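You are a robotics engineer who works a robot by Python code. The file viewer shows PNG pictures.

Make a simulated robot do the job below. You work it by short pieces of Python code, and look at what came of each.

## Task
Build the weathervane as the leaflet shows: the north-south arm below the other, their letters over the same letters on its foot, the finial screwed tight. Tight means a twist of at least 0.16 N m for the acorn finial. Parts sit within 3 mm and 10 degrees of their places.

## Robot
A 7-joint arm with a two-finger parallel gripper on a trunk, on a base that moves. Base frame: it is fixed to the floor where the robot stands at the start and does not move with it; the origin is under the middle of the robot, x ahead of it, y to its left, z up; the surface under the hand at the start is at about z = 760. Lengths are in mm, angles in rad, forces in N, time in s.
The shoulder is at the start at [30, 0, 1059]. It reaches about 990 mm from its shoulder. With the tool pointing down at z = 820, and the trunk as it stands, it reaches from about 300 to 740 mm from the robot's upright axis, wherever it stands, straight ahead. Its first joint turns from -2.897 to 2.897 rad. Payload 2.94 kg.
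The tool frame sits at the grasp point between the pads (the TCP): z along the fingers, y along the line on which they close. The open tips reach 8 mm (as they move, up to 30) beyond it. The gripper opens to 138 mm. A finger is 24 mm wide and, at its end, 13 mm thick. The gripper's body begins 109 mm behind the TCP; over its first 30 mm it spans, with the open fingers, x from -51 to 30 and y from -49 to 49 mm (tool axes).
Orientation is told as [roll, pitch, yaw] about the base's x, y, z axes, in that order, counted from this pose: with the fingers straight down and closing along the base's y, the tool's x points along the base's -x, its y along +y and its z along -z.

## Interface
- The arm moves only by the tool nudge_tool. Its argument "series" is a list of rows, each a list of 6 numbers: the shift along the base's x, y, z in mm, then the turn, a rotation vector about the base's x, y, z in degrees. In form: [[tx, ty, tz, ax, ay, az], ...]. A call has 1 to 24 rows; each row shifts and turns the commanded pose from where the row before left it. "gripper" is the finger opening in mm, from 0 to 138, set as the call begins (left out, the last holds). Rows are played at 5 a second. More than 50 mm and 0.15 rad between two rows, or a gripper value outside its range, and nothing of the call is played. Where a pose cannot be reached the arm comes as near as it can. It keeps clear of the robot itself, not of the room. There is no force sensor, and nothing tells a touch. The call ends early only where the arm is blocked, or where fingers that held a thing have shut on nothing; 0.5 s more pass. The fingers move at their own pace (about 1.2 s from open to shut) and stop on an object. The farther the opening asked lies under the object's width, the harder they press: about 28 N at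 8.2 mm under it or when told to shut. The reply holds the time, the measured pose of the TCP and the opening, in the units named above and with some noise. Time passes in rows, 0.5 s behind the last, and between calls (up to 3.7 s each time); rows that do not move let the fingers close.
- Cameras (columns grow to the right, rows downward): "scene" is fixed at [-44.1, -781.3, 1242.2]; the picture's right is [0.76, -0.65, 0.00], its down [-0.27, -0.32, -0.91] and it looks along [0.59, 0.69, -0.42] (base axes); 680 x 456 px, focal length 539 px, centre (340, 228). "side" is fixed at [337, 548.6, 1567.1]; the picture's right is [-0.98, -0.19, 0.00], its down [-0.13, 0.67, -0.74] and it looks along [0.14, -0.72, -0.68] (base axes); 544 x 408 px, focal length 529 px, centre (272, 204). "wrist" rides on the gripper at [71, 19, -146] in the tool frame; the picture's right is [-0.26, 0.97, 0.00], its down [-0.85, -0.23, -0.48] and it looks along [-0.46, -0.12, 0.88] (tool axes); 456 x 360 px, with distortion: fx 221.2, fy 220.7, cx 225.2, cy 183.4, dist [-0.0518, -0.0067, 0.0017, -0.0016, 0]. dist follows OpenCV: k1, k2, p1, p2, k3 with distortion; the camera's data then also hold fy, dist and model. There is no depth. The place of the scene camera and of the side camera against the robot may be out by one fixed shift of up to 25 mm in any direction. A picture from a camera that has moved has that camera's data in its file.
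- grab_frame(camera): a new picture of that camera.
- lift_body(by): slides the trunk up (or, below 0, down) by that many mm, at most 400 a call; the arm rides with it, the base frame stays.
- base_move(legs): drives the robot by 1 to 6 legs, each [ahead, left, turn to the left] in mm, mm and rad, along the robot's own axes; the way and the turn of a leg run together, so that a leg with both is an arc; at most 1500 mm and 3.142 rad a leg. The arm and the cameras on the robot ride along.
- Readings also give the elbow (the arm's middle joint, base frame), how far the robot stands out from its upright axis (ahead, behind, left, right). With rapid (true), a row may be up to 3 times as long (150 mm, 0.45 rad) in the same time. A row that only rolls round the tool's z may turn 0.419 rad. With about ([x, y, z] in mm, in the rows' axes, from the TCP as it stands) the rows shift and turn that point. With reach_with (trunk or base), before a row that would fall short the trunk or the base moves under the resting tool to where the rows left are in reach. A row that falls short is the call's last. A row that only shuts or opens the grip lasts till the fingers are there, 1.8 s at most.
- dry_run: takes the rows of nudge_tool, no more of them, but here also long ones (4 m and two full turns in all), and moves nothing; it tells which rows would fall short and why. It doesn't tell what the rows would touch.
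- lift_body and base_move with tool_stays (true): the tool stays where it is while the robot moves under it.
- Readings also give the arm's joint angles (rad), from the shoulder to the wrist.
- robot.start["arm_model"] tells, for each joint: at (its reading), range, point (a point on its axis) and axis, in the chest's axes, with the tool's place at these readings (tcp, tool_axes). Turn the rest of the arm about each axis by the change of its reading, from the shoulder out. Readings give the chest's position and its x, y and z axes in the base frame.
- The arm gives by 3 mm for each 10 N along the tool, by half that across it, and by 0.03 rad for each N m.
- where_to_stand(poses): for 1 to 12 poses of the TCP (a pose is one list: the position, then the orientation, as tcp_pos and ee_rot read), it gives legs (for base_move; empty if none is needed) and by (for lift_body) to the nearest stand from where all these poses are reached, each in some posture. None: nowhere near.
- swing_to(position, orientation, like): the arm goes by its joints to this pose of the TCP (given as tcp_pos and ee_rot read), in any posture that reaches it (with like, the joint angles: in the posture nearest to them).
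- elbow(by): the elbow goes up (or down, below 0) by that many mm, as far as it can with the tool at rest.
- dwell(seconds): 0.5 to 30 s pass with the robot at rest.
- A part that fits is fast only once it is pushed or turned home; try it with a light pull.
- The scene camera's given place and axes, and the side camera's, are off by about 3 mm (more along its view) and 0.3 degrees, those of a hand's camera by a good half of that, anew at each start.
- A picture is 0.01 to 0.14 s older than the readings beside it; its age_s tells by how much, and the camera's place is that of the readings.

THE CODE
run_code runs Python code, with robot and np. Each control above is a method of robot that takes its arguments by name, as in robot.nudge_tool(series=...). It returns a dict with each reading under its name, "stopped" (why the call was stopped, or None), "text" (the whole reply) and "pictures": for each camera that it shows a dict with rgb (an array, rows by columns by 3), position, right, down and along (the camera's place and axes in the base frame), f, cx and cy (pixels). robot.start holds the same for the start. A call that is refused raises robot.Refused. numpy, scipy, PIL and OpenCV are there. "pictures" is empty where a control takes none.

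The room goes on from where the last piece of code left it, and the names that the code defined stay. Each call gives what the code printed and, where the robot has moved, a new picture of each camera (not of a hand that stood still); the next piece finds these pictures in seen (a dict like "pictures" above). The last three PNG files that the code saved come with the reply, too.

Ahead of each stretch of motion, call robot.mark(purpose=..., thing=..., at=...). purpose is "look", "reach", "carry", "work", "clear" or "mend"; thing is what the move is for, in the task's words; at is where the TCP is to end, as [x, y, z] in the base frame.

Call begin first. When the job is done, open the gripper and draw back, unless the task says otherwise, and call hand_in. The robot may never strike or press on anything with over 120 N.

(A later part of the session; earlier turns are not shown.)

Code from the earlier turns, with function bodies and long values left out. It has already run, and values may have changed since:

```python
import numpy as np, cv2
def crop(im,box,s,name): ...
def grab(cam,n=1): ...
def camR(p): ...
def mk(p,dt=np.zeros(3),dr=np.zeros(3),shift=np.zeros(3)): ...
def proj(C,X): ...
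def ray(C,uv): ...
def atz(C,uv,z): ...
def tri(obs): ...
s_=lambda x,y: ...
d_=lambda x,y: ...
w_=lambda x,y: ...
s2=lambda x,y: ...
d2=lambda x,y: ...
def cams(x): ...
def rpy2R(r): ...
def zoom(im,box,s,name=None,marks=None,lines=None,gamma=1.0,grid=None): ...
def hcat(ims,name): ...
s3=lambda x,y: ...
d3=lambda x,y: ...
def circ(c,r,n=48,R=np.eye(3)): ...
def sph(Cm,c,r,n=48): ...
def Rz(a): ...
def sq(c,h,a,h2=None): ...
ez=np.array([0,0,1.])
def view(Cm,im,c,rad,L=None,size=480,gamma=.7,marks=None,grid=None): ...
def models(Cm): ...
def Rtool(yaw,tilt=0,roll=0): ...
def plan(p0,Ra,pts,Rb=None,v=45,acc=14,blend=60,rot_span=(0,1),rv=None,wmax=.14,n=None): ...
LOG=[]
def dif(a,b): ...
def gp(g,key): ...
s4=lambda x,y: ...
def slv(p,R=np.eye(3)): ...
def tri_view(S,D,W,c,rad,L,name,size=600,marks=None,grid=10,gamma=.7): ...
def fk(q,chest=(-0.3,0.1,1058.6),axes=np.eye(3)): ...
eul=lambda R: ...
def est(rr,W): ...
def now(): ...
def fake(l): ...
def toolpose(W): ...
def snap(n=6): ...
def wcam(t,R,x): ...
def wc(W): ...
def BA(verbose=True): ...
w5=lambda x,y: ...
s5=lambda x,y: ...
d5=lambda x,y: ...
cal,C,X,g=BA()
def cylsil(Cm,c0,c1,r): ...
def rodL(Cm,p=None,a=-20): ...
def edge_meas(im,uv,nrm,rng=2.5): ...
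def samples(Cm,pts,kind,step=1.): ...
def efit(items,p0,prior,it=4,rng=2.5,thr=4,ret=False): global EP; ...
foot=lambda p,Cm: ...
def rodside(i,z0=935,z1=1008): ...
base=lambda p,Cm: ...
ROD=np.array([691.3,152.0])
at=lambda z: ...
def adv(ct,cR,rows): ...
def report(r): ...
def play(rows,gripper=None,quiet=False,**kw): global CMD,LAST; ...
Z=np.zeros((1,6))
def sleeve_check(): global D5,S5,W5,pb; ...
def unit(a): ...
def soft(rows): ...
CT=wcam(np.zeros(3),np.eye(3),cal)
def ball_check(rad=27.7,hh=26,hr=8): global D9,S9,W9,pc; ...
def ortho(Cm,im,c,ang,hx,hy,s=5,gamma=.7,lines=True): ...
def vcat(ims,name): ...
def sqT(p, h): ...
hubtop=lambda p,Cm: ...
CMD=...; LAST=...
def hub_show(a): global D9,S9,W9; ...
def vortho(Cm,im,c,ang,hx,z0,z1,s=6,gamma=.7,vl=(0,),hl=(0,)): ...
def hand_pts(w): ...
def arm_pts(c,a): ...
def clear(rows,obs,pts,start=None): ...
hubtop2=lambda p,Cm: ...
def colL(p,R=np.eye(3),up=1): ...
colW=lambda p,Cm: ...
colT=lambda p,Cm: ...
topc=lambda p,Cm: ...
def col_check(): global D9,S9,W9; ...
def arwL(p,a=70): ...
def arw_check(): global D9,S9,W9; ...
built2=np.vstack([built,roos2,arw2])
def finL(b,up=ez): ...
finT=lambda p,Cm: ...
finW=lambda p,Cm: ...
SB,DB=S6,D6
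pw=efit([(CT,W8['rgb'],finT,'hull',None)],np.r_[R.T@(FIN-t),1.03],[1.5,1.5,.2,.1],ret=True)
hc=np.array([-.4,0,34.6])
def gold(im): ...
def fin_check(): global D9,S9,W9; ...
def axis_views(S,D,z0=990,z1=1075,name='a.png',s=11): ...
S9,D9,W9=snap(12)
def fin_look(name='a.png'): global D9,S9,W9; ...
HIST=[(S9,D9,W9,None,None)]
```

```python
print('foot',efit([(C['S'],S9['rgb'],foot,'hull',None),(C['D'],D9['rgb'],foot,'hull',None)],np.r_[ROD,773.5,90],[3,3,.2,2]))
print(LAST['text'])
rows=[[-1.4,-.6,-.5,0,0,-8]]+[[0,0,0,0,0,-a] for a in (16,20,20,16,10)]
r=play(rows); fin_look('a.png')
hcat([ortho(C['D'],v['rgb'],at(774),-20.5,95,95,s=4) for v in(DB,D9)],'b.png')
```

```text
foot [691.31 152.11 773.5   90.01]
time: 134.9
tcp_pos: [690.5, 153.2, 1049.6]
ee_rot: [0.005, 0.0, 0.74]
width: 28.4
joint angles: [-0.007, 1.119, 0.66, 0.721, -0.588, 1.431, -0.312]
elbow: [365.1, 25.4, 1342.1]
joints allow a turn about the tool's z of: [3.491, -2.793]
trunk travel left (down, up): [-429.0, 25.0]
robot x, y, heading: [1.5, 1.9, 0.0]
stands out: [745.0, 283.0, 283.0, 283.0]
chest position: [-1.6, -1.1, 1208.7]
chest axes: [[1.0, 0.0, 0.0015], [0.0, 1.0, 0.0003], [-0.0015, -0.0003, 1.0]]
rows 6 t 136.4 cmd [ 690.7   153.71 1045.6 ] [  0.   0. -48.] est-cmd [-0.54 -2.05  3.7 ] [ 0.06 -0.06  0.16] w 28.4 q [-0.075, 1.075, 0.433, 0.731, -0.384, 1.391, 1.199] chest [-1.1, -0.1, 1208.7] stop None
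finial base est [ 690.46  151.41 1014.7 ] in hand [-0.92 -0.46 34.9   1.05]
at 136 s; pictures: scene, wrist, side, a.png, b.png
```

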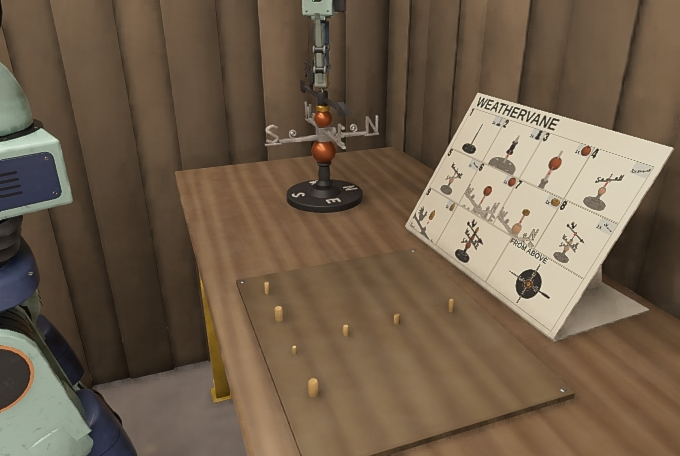

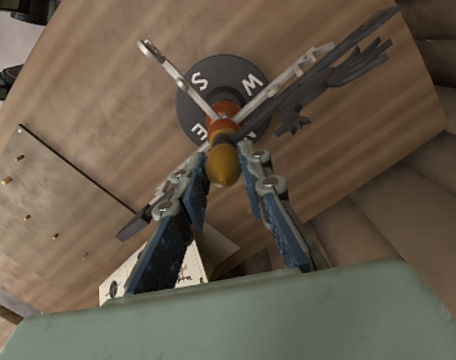

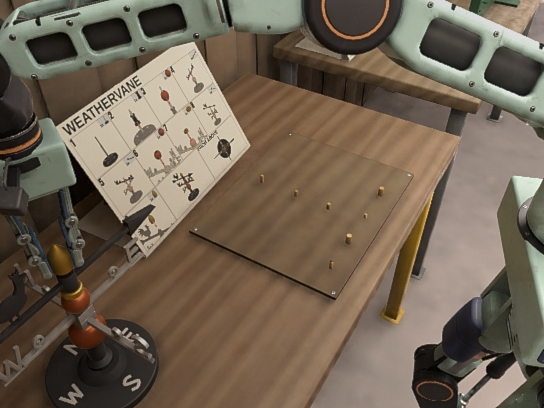

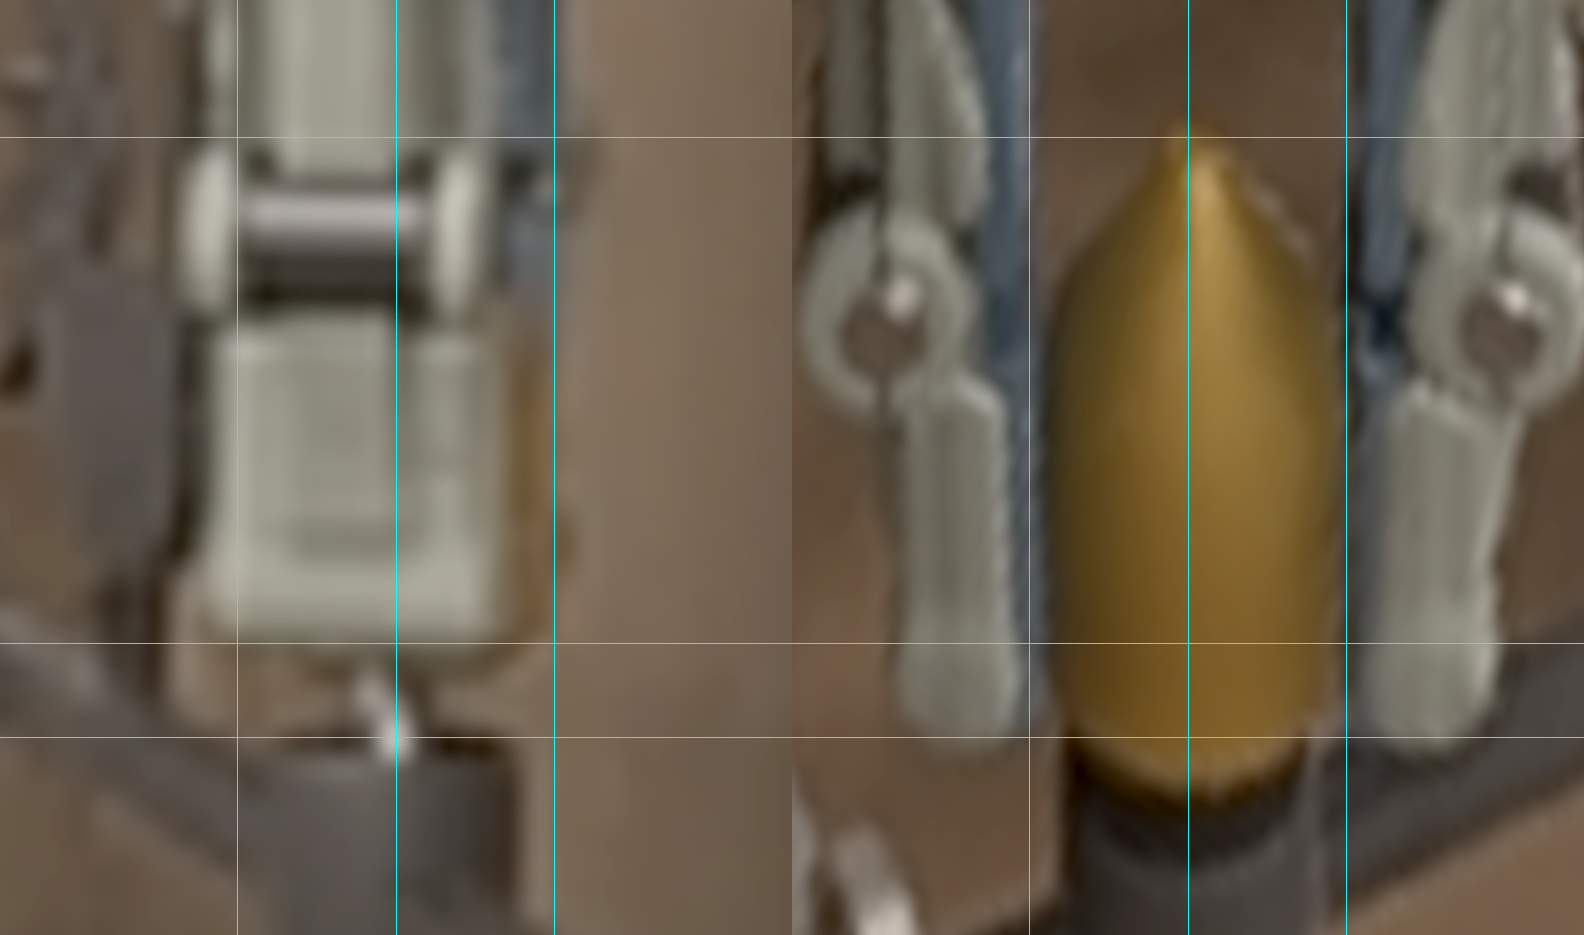

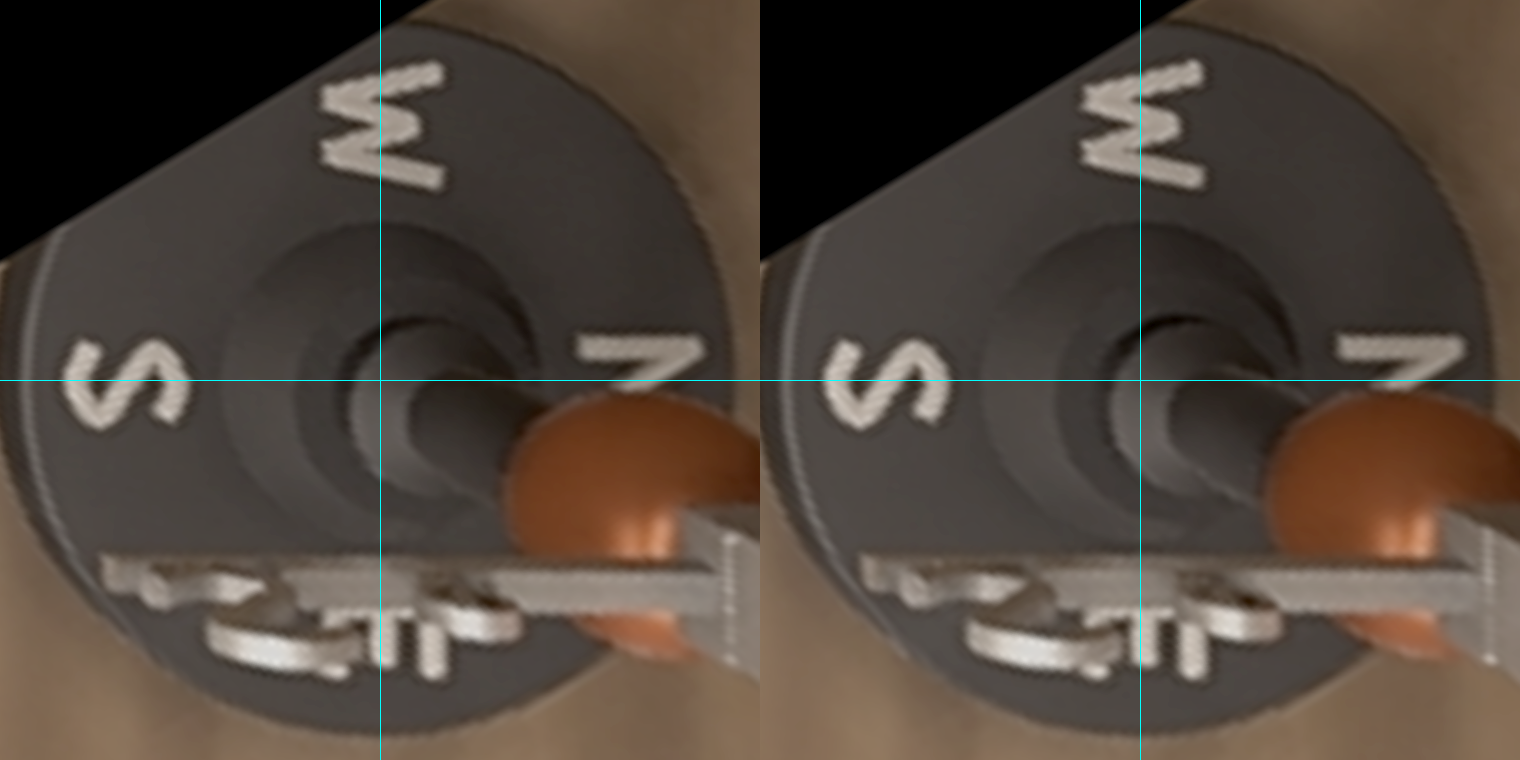

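```python
r=play([[0,0,0,0,0,-a] for a in (8,16,20,20,16,10)]); fin_look('a.png')
print(r['text'])
hcat([vortho(C['S'],h[0]['rgb'],at(0),-38.4,36,990,1075,s=11,vl=(0,),hl=(1008,1016.5,1062.5)) for h in (HIST[3],HIST[5])],'b.png')
for l in LOG[-7:]:
    rr=l[1];a,b=fk(rr['joint angles'],rr['chest position'],rr['chest axes']);print(a,eul(b),rr['tcp_pos'])
```

```text
rows 6 t 138.0 cmd [ 690.7   153.71 1045.6 ] [   0.    0. -138.] est-cmd [-0.8  -2.53  3.36] [-0.06  0.1   0.13] w 28.4 q [-0.155, 1.056, 0.202, 0.726, -0.18, 1.374, 2.698] chest [-1.2, -0.2, 1209.1] stop None
finial base est [ 689.54  150.88 1014.36] in hand [-0.83 -0.5  34.97  1.04]
time: 138.0
tcp_pos: [690.7, 151.0, 1048.4]
ee_rot: [-0.002, -0.002, -2.407]
width: 28.4
joint angles: [-0.155, 1.056, 0.202, 0.726, -0.18, 1.374, 2.698]
elbow: [354.9, 57.4, 1356.7]
joints allow a turn about the tool's z of: [0.349, -5.934]
trunk travel left (down, up): [-429.0, 25.0]
robot x, y, heading: [1.5, 1.9, 0.0]
stands out: [780.0, 283.0, 283.0, 283.0]
chest position: [-1.2, -0.2, 1209.1]
chest axes: [[1.0, 0.0, 0.0011], [0.0, 1.0, 0.0003], [-0.0011, -0.0003, 1.0]]
[ 691.87  151.56 1058.3 ] [  -0.14   -0.11 -178.2 ] [692.9, 152.7, 1057.7]
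[ 690.9   152.14 1049.3 ] [  -0.13   -0.33 -178.16] [690.3, 153.1, 1050.1]
[ 690.97  151.84 1049.81] [  -0.02   -0.33 -178.22] [690.4, 153.2, 1050.1]
[ 689.96  151.14 1049.27] [ 0.21 -0.08 92.19] [690.4, 153.2, 1049.8]
[ 690.09  150.97 1049.34] [ 0.16 -0.02 42.38] [690.5, 153.2, 1049.6]
[ 690.08  151.73 1050.02] [  0.07   0.01 -47.86] [690.7, 150.9, 1048.7]
[ 689.93  151.74 1049.75] [   0.01   -0.08 -137.88] [690.7, 151.0, 1048.4]
at 138 s; pictures: scene, wrist, side, a.png, b.png
```

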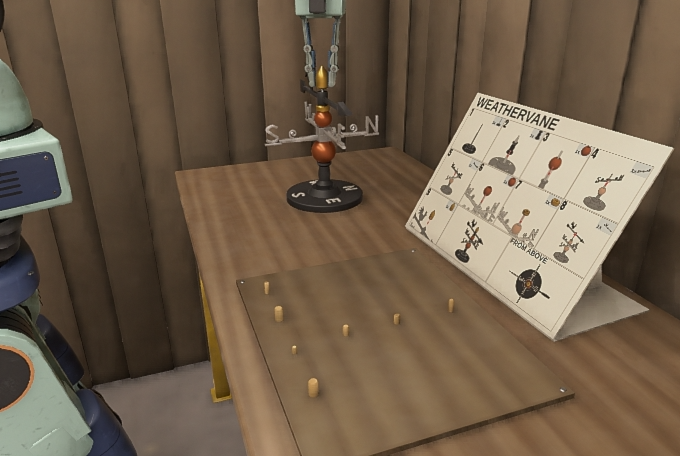

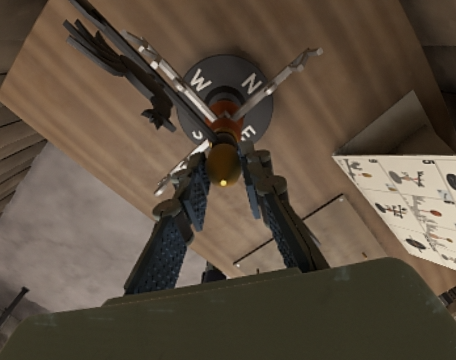

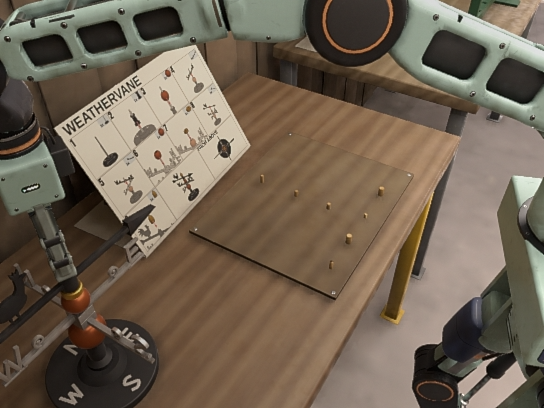

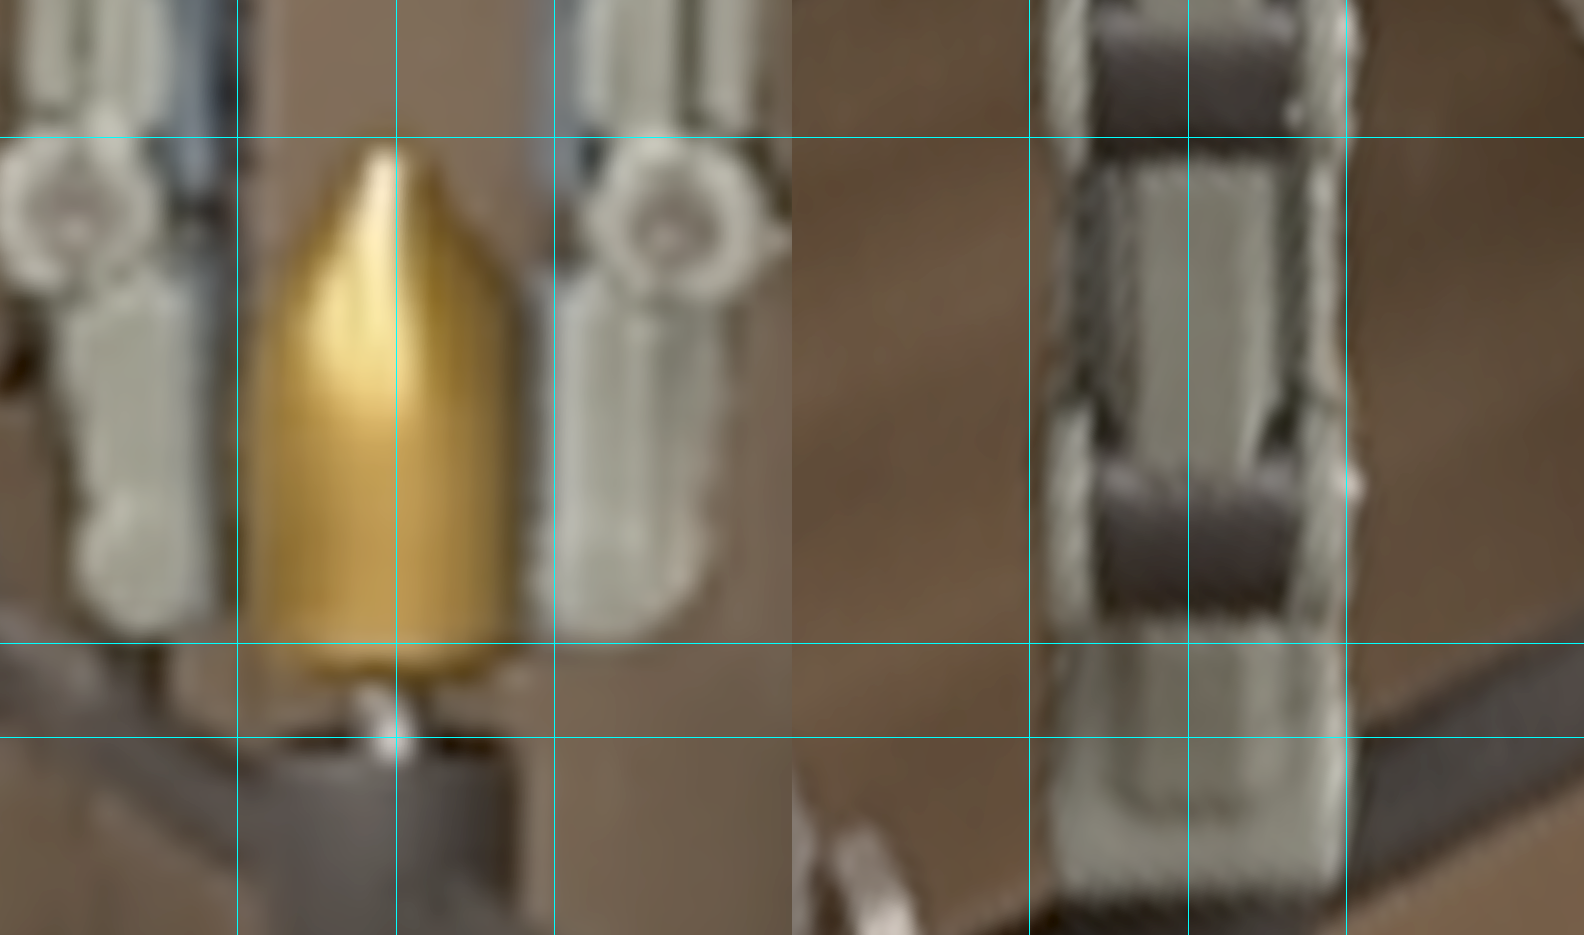

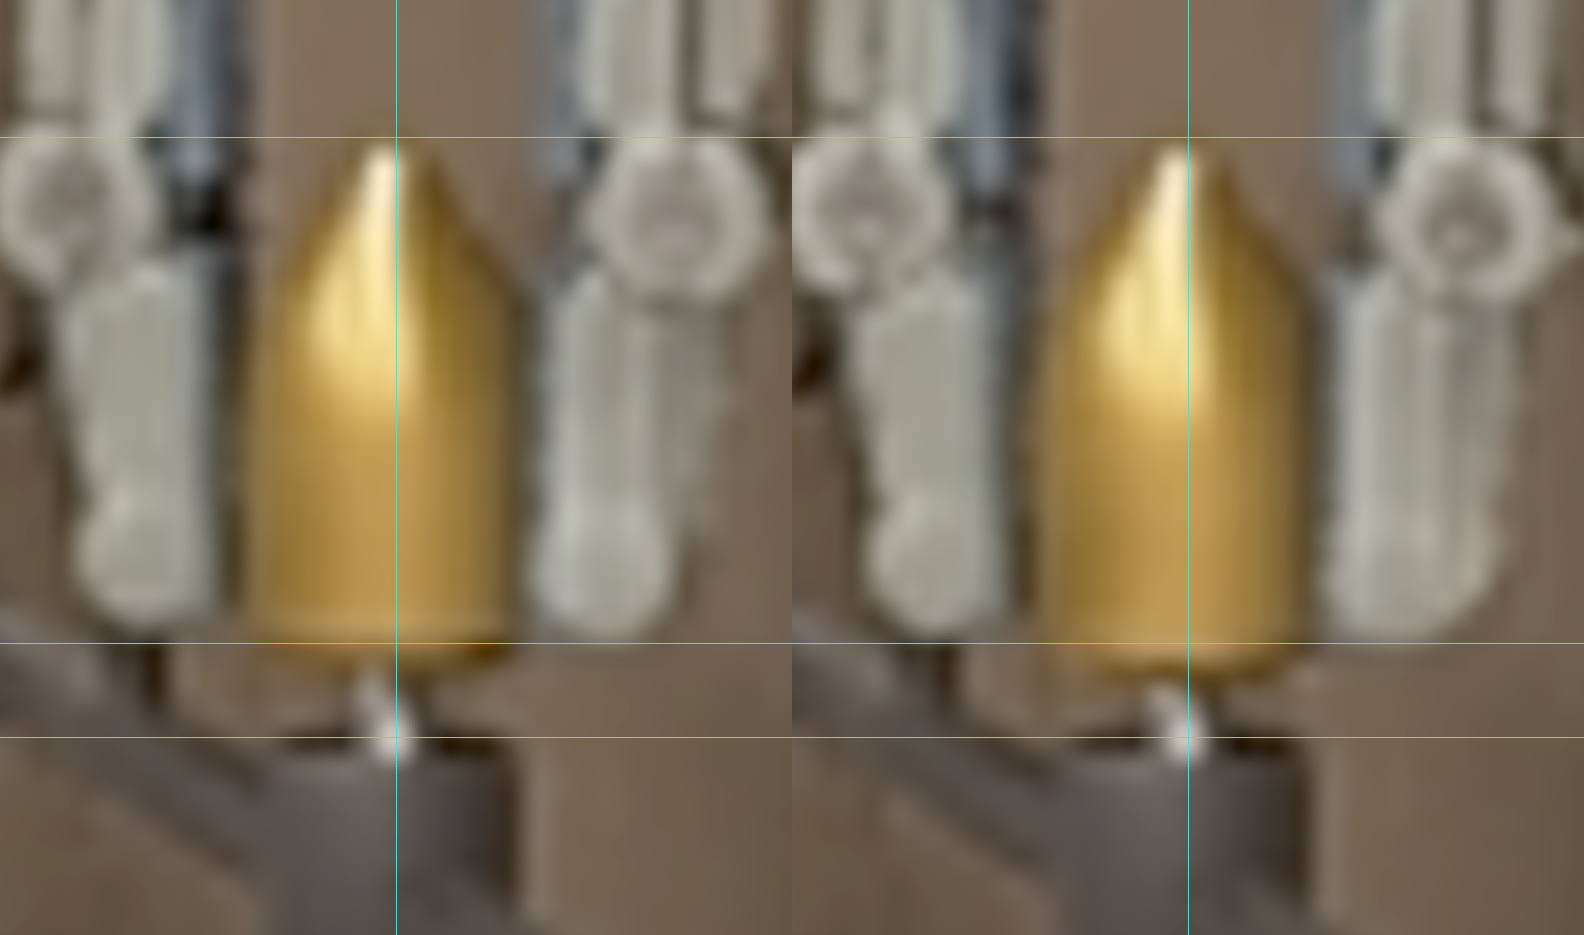

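```python
r=play([[0,-.4,3,0,0,0],[0,-.3,2.8,0,0,0]]); fin_look('a.png')
hcat([vortho(C['S'],h[0]['rgb'],at(0),-38.4,36,990,1075,s=11,vl=(0,),hl=(1008,1016.5,1062.5)) for h in (HIST[-2],HIST[-1])],'b.png')
print(r['chest axes'])
```

```text
rows 2 t 138.6 cmd [ 690.7   153.01 1051.4 ] [   0.    0. -138.] est-cmd [-0.28 -1.42 -2.66] [-0.06  0.14  0.05] w 28.4 q [-0.155, 1.049, 0.201, 0.737, -0.178, 1.37, 2.7] chest [1.5, 0.4, 1208.7] stop None
finial base est [ 690.03  151.29 1014.14] in hand [-0.83 -0.48 34.98  1.04]
[[1.0, 0.0001, -0.0002], [-0.0001, 1.0, -0.0002], [0.0002, 0.0002, 1.0]]
at 139 s; pictures: scene, wrist, side, a.png, b.png
```

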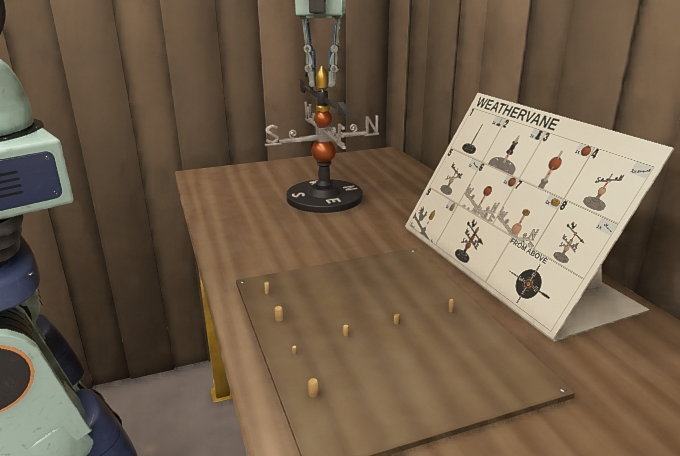

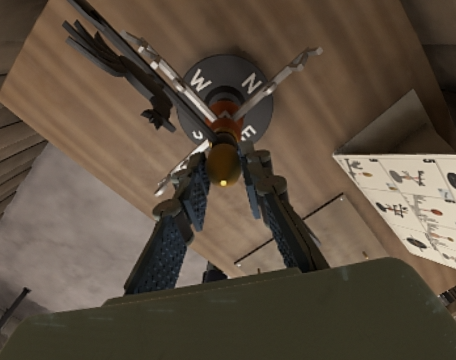

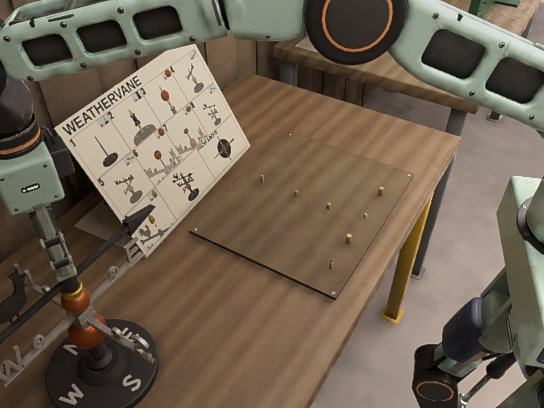

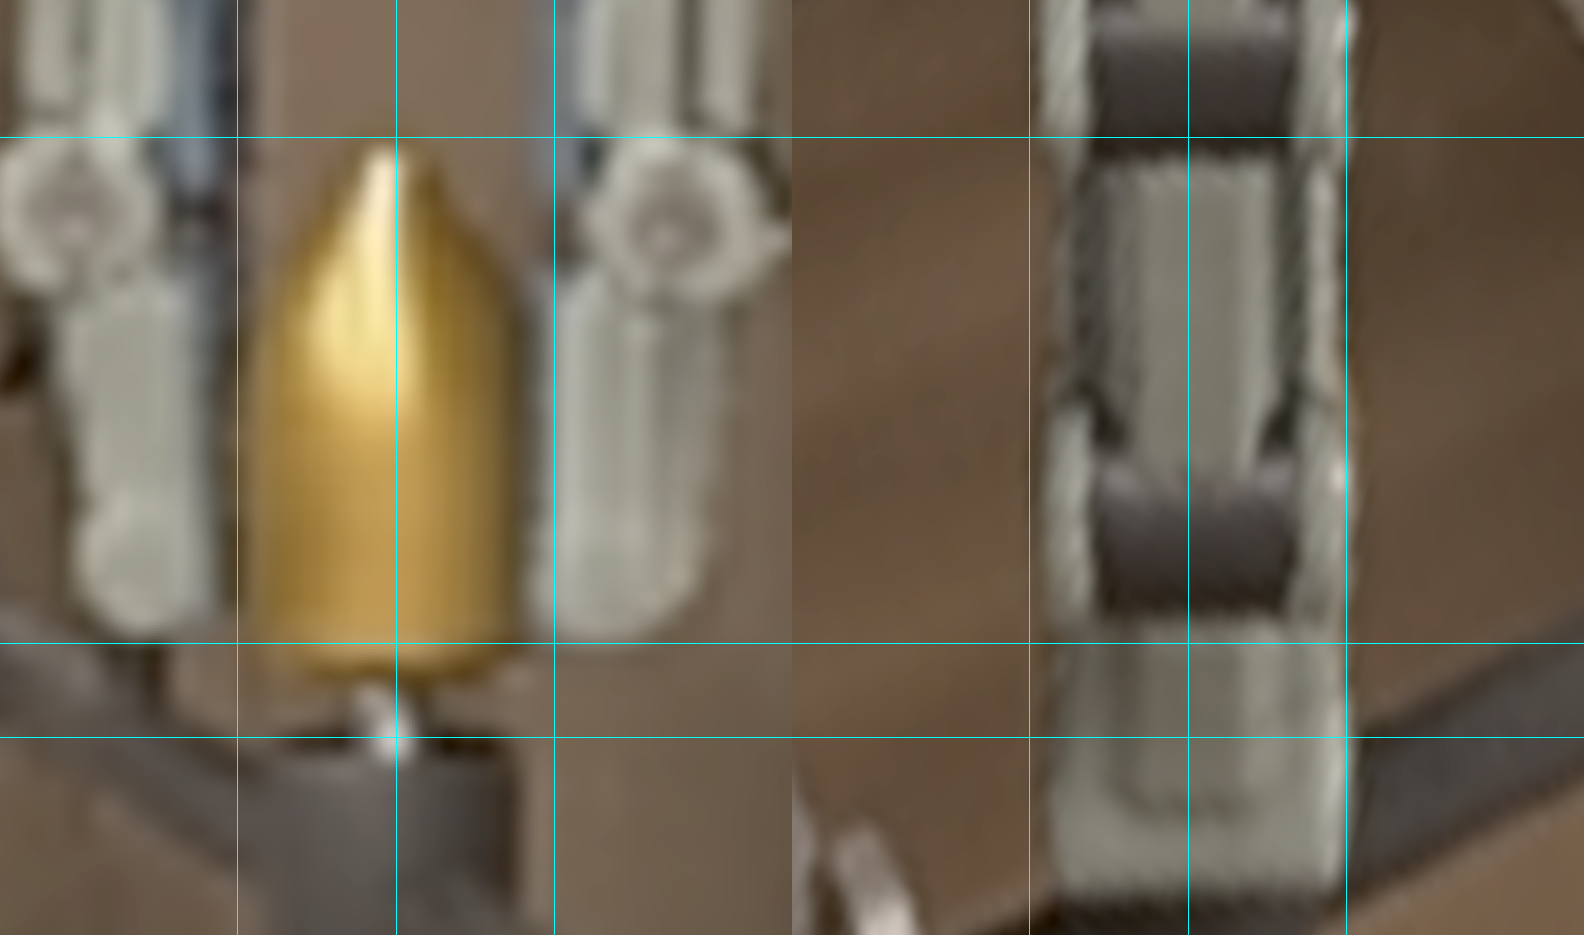

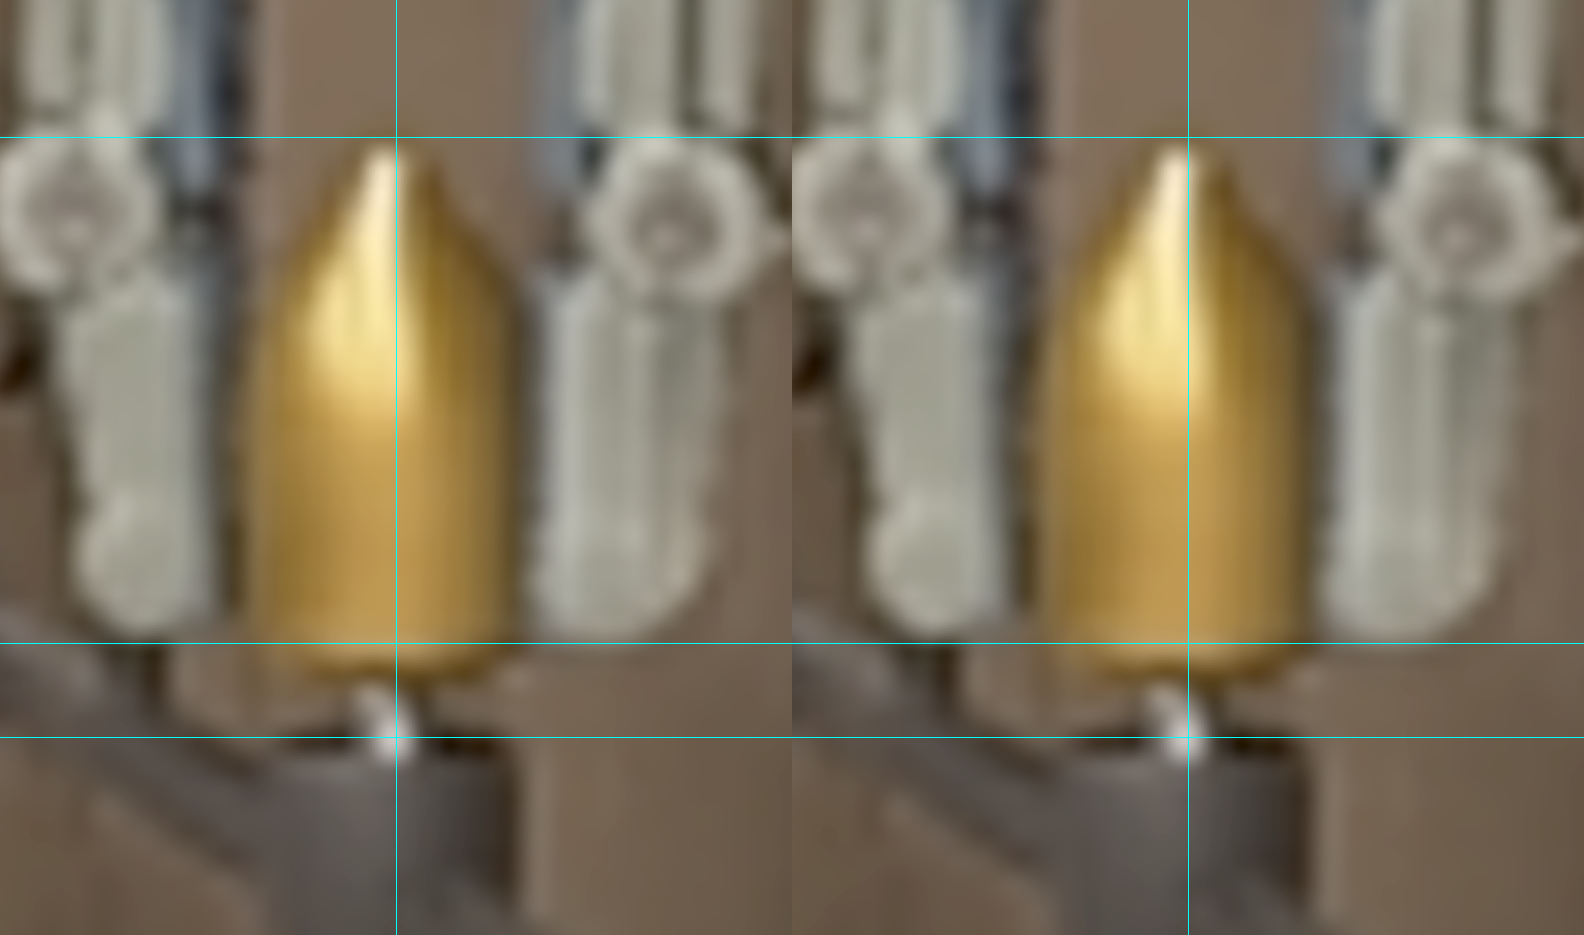

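```python
import inspect
print(CMD[0]); print(np.round(CMD[1],3))
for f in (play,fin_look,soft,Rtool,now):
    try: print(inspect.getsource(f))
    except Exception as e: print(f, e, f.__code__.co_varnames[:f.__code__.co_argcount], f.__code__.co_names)
print(HIST)
print(LAST['text'])
fin_look('f0')
```

```text
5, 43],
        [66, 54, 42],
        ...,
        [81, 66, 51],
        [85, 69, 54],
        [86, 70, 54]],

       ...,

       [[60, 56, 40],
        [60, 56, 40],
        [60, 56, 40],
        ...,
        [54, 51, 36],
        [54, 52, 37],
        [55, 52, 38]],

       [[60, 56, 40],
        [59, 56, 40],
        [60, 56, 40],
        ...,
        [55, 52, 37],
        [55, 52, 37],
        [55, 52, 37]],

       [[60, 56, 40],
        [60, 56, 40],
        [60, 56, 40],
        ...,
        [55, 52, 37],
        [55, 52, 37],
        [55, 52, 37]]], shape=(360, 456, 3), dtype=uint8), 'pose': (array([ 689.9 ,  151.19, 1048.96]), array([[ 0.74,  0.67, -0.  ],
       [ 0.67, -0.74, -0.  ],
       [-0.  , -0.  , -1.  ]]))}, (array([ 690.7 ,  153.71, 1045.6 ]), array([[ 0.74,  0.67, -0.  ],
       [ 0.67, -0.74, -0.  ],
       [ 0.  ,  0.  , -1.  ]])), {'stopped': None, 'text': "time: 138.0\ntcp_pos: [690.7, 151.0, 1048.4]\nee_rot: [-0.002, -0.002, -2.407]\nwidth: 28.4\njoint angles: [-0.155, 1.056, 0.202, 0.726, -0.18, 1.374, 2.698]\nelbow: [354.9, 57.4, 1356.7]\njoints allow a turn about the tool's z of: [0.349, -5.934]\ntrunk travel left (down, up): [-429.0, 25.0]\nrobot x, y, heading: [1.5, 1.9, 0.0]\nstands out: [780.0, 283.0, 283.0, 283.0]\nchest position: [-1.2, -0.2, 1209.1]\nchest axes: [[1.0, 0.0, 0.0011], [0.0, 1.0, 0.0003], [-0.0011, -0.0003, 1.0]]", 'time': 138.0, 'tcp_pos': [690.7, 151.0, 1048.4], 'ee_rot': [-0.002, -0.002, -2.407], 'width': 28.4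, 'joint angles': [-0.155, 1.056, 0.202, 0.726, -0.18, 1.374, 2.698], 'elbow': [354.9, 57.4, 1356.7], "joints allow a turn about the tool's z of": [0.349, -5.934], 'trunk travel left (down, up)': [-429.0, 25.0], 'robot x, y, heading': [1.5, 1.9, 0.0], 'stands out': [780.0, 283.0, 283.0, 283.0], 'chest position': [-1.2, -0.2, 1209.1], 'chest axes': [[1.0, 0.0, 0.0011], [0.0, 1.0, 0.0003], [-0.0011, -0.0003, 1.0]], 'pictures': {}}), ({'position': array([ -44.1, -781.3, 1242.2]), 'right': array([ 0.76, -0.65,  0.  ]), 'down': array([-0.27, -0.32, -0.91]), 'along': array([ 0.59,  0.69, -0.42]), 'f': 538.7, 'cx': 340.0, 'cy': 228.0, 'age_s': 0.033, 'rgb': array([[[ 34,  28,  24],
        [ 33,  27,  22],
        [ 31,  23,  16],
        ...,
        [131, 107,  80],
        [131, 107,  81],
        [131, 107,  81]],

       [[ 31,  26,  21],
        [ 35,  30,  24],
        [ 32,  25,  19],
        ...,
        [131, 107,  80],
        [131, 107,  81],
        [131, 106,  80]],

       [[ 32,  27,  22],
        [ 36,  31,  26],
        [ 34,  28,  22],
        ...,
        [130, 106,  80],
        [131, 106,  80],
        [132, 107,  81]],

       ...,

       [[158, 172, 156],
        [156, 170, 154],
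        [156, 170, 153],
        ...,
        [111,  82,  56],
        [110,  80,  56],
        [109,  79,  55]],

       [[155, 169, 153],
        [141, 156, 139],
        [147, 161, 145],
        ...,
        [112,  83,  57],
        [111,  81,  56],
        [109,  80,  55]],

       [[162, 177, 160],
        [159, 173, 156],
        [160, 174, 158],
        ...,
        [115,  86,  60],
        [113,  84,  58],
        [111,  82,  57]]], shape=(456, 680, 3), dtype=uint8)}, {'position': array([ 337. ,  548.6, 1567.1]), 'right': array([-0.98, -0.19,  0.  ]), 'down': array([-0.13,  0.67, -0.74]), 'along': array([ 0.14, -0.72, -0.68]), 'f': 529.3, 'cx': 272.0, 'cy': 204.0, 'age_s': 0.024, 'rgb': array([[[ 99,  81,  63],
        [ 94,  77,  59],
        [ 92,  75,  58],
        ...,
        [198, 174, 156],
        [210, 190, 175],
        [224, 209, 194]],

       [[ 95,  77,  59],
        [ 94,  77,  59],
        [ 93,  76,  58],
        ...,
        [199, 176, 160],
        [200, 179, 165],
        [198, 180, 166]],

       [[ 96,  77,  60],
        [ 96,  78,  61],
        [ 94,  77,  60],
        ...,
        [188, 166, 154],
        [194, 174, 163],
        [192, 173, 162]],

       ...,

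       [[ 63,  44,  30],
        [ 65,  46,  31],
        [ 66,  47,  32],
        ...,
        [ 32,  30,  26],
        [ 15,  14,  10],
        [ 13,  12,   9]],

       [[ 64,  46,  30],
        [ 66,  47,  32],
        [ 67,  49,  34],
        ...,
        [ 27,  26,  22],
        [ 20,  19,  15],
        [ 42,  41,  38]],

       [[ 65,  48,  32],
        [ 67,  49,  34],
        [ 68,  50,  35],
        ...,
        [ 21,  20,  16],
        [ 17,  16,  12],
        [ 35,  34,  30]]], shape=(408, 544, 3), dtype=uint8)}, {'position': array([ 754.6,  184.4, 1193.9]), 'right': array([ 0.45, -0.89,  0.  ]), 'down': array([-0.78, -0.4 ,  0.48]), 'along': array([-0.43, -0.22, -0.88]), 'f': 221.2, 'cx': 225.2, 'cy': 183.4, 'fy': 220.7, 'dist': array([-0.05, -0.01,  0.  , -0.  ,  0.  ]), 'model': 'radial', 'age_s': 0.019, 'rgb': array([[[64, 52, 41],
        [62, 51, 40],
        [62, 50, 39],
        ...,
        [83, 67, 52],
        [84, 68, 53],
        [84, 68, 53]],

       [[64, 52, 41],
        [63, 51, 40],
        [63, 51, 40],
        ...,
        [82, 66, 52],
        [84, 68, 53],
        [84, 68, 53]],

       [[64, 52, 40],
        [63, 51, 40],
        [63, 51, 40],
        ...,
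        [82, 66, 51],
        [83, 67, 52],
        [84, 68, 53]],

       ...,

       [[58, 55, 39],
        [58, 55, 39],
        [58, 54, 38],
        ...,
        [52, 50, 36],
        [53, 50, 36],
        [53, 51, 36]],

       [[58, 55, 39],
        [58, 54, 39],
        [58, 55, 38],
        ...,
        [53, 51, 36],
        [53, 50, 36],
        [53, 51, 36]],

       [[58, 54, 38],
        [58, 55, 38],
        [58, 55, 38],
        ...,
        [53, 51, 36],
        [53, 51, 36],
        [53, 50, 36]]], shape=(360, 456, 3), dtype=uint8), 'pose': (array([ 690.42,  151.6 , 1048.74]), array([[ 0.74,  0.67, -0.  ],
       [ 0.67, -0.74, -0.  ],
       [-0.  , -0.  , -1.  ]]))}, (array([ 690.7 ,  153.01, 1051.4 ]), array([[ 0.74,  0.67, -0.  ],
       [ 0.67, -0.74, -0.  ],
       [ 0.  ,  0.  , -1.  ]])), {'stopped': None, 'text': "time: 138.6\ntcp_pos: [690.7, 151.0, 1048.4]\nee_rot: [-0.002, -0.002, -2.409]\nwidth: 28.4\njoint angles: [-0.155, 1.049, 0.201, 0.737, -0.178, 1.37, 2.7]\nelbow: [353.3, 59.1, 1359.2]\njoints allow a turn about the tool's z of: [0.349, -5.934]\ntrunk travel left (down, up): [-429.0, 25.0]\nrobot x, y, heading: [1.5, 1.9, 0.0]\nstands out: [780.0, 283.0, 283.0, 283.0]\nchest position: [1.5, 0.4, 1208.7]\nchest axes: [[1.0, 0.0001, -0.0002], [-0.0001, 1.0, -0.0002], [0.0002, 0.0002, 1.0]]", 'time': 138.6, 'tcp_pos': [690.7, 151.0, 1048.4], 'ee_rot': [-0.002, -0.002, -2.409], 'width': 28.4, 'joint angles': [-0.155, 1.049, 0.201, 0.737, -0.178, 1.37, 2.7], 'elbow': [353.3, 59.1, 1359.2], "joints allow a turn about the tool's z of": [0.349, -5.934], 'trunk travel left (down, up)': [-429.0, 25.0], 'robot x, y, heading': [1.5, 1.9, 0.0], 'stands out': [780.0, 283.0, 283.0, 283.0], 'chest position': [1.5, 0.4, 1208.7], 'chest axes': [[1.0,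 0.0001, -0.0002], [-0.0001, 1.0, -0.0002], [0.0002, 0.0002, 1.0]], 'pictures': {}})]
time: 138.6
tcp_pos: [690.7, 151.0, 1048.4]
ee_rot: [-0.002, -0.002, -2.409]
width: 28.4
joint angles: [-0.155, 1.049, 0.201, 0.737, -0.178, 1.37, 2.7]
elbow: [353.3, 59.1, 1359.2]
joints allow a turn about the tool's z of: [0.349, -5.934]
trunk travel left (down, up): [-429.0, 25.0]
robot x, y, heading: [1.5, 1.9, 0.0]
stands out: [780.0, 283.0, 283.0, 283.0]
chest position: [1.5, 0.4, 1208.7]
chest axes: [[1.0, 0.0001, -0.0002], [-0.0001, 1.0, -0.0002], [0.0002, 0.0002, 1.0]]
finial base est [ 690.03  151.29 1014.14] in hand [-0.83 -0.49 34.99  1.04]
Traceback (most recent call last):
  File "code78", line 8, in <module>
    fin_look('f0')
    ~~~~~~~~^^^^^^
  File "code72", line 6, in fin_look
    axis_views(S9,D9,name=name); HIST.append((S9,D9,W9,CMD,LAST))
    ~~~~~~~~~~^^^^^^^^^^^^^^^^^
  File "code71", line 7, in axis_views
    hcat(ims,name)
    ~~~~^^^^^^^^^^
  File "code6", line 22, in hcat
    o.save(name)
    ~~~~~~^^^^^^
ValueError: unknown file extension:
at 139 s; pictures: none, as the robot has not moved
```

```python
print(CMD[0])
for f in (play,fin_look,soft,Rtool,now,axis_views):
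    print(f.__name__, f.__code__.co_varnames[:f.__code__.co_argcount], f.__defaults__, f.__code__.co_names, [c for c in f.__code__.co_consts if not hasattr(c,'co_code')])
fin_look('f0.png')
```

```text
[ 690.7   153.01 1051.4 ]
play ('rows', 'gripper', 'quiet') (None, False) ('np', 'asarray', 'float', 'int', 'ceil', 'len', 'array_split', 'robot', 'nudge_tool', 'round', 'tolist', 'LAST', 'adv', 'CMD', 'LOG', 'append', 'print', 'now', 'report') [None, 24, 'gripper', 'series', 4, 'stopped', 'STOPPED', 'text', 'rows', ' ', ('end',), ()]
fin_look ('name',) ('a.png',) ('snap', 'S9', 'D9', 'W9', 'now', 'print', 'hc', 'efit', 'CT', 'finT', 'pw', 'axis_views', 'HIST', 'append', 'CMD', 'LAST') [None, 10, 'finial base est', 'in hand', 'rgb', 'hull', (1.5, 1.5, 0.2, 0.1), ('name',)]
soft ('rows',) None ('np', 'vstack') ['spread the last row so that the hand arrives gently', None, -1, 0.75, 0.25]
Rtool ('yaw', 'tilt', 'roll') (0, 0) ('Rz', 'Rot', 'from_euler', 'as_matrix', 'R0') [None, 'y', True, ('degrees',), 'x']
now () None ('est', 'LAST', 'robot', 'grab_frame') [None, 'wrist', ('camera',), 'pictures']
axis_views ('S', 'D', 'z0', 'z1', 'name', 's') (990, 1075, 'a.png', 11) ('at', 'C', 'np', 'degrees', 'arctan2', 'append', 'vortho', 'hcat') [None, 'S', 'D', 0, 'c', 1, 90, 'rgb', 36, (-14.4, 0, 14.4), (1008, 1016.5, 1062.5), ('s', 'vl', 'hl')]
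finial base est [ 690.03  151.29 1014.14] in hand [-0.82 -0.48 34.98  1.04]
at 139 s; pictures: f0.png
```

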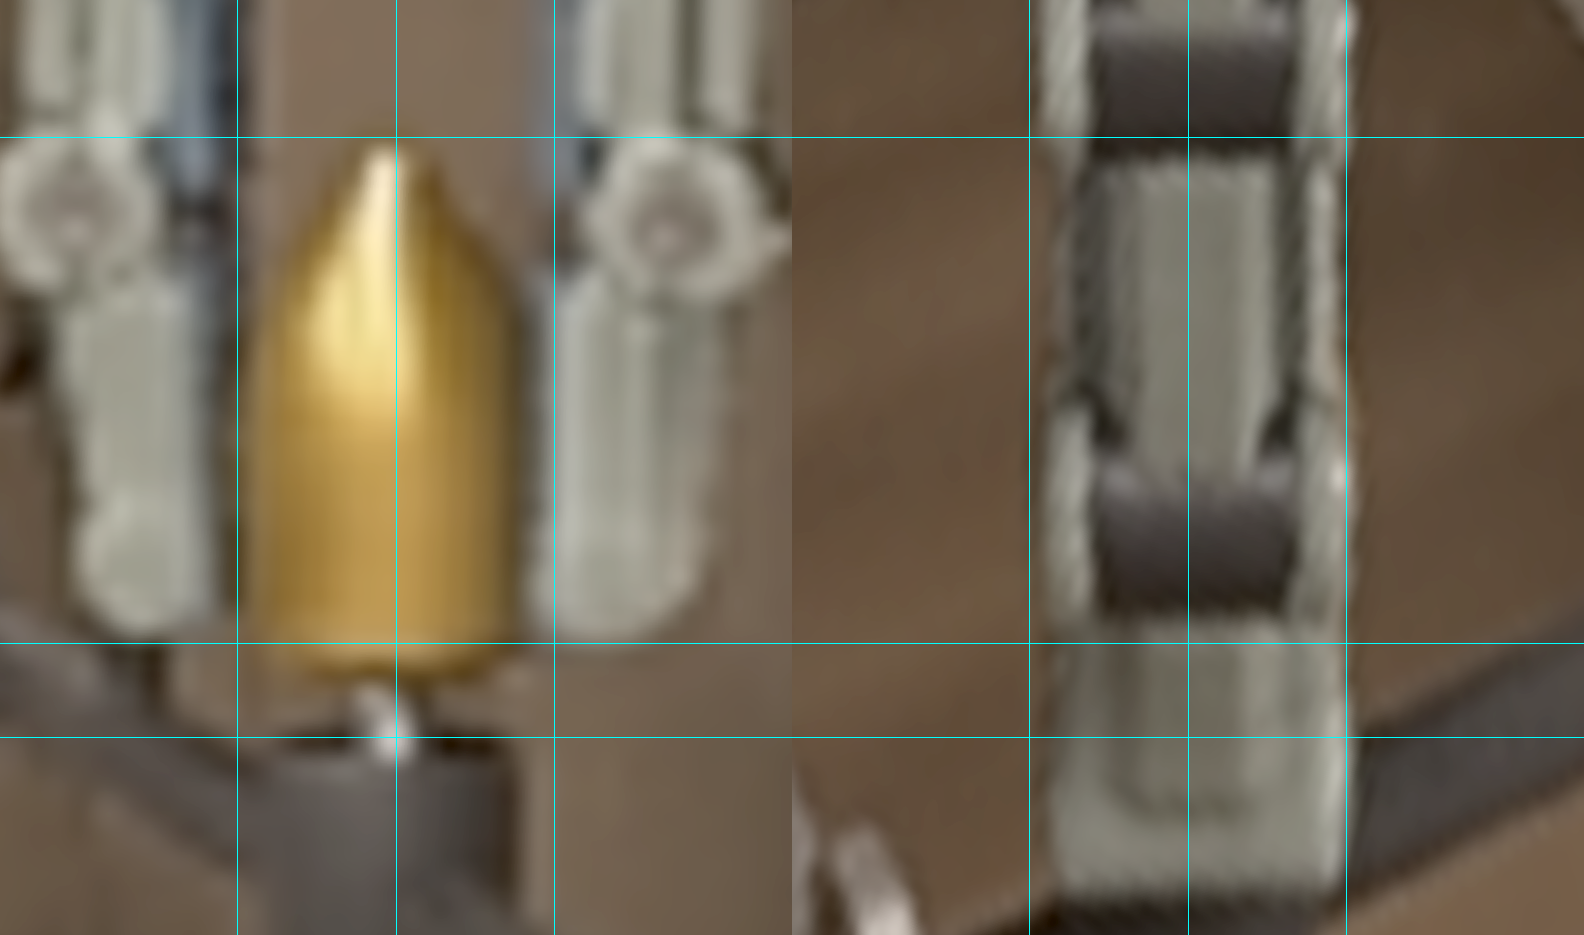

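```python
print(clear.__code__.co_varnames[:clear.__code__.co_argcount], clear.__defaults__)
def roll_rows(total, dz=0.0):
    # eased pure-roll rows; the first and the last (small) rows carry the shift
    s=np.sign(total); T=abs(total)
    mid=T-2*8.0-2*17.0
    n=int(np.ceil(mid/23.5))
    a=[8.0,17.0]+[mid/n]*n+[17.0,8.0]
    r=np.zeros((len(a),6)); r[:,5]=s*np.array(a)
    r[0,2]=dz/2; r[-1,2]=dz/2
    return r
back=roll_rows(320,-3.1)
print(back[:,5], len(back))
for w in (36,38,40):
    print(w, clear(back,built2,hand_pts(w)))
print(robot.dry_run(series=back.round(4).tolist())['text'])
```

```text
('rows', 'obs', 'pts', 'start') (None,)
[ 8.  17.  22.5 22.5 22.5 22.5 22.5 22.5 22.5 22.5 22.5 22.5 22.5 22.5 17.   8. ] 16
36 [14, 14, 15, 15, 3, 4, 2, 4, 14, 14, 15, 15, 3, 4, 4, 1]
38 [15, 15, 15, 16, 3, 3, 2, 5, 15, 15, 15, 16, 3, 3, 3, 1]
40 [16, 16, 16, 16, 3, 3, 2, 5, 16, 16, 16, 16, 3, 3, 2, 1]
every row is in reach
at 139 s; pictures: scene, wrist, side
```

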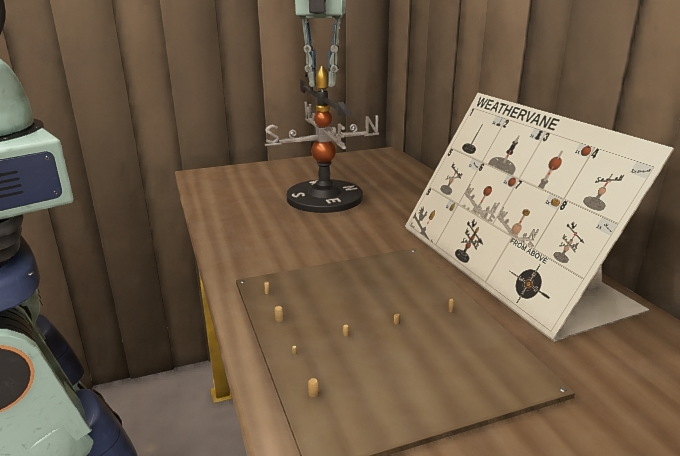

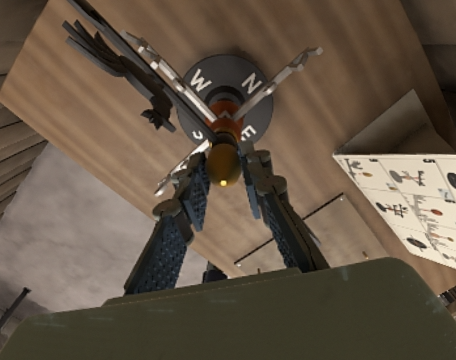

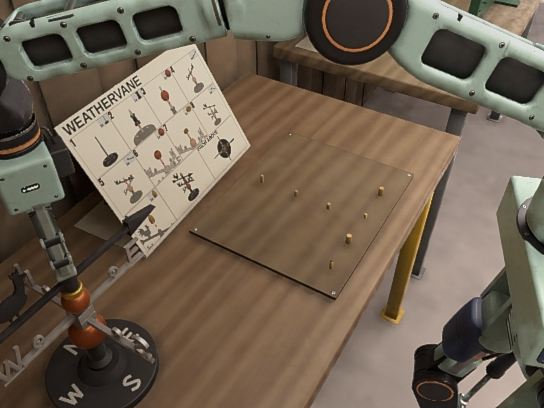

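```python
robot.mark(purpose="work", thing="acorn finial", at=[690.6,152.5,1047.2])
play(np.vstack([Z,back]),gripper=36)
fin_look('f1.png')
print(LAST['width'], LAST['joint angles'])
```

```text
rows 17 t 142.7 cmd [ 690.7   153.01 1048.3 ] [   0.    0. -178.] est-cmd [ 1.96 -1.1   0.64] [-0.16  0.17  0.1 ] w 35.6 q [0.059, 1.194, 0.953, 0.705, -0.864, 1.506, -2.679] chest [1.2, 0.2, 1208.7] stop None
finial base est [ 692.15  151.81 1014.34] in hand [-3.29 -0.95 34.92  1.05]
35.6 [0.059, 1.194, 0.953, 0.705, -0.864, 1.506, -2.679]
at 143 s; pictures: scene, wrist, side, f1.png
```

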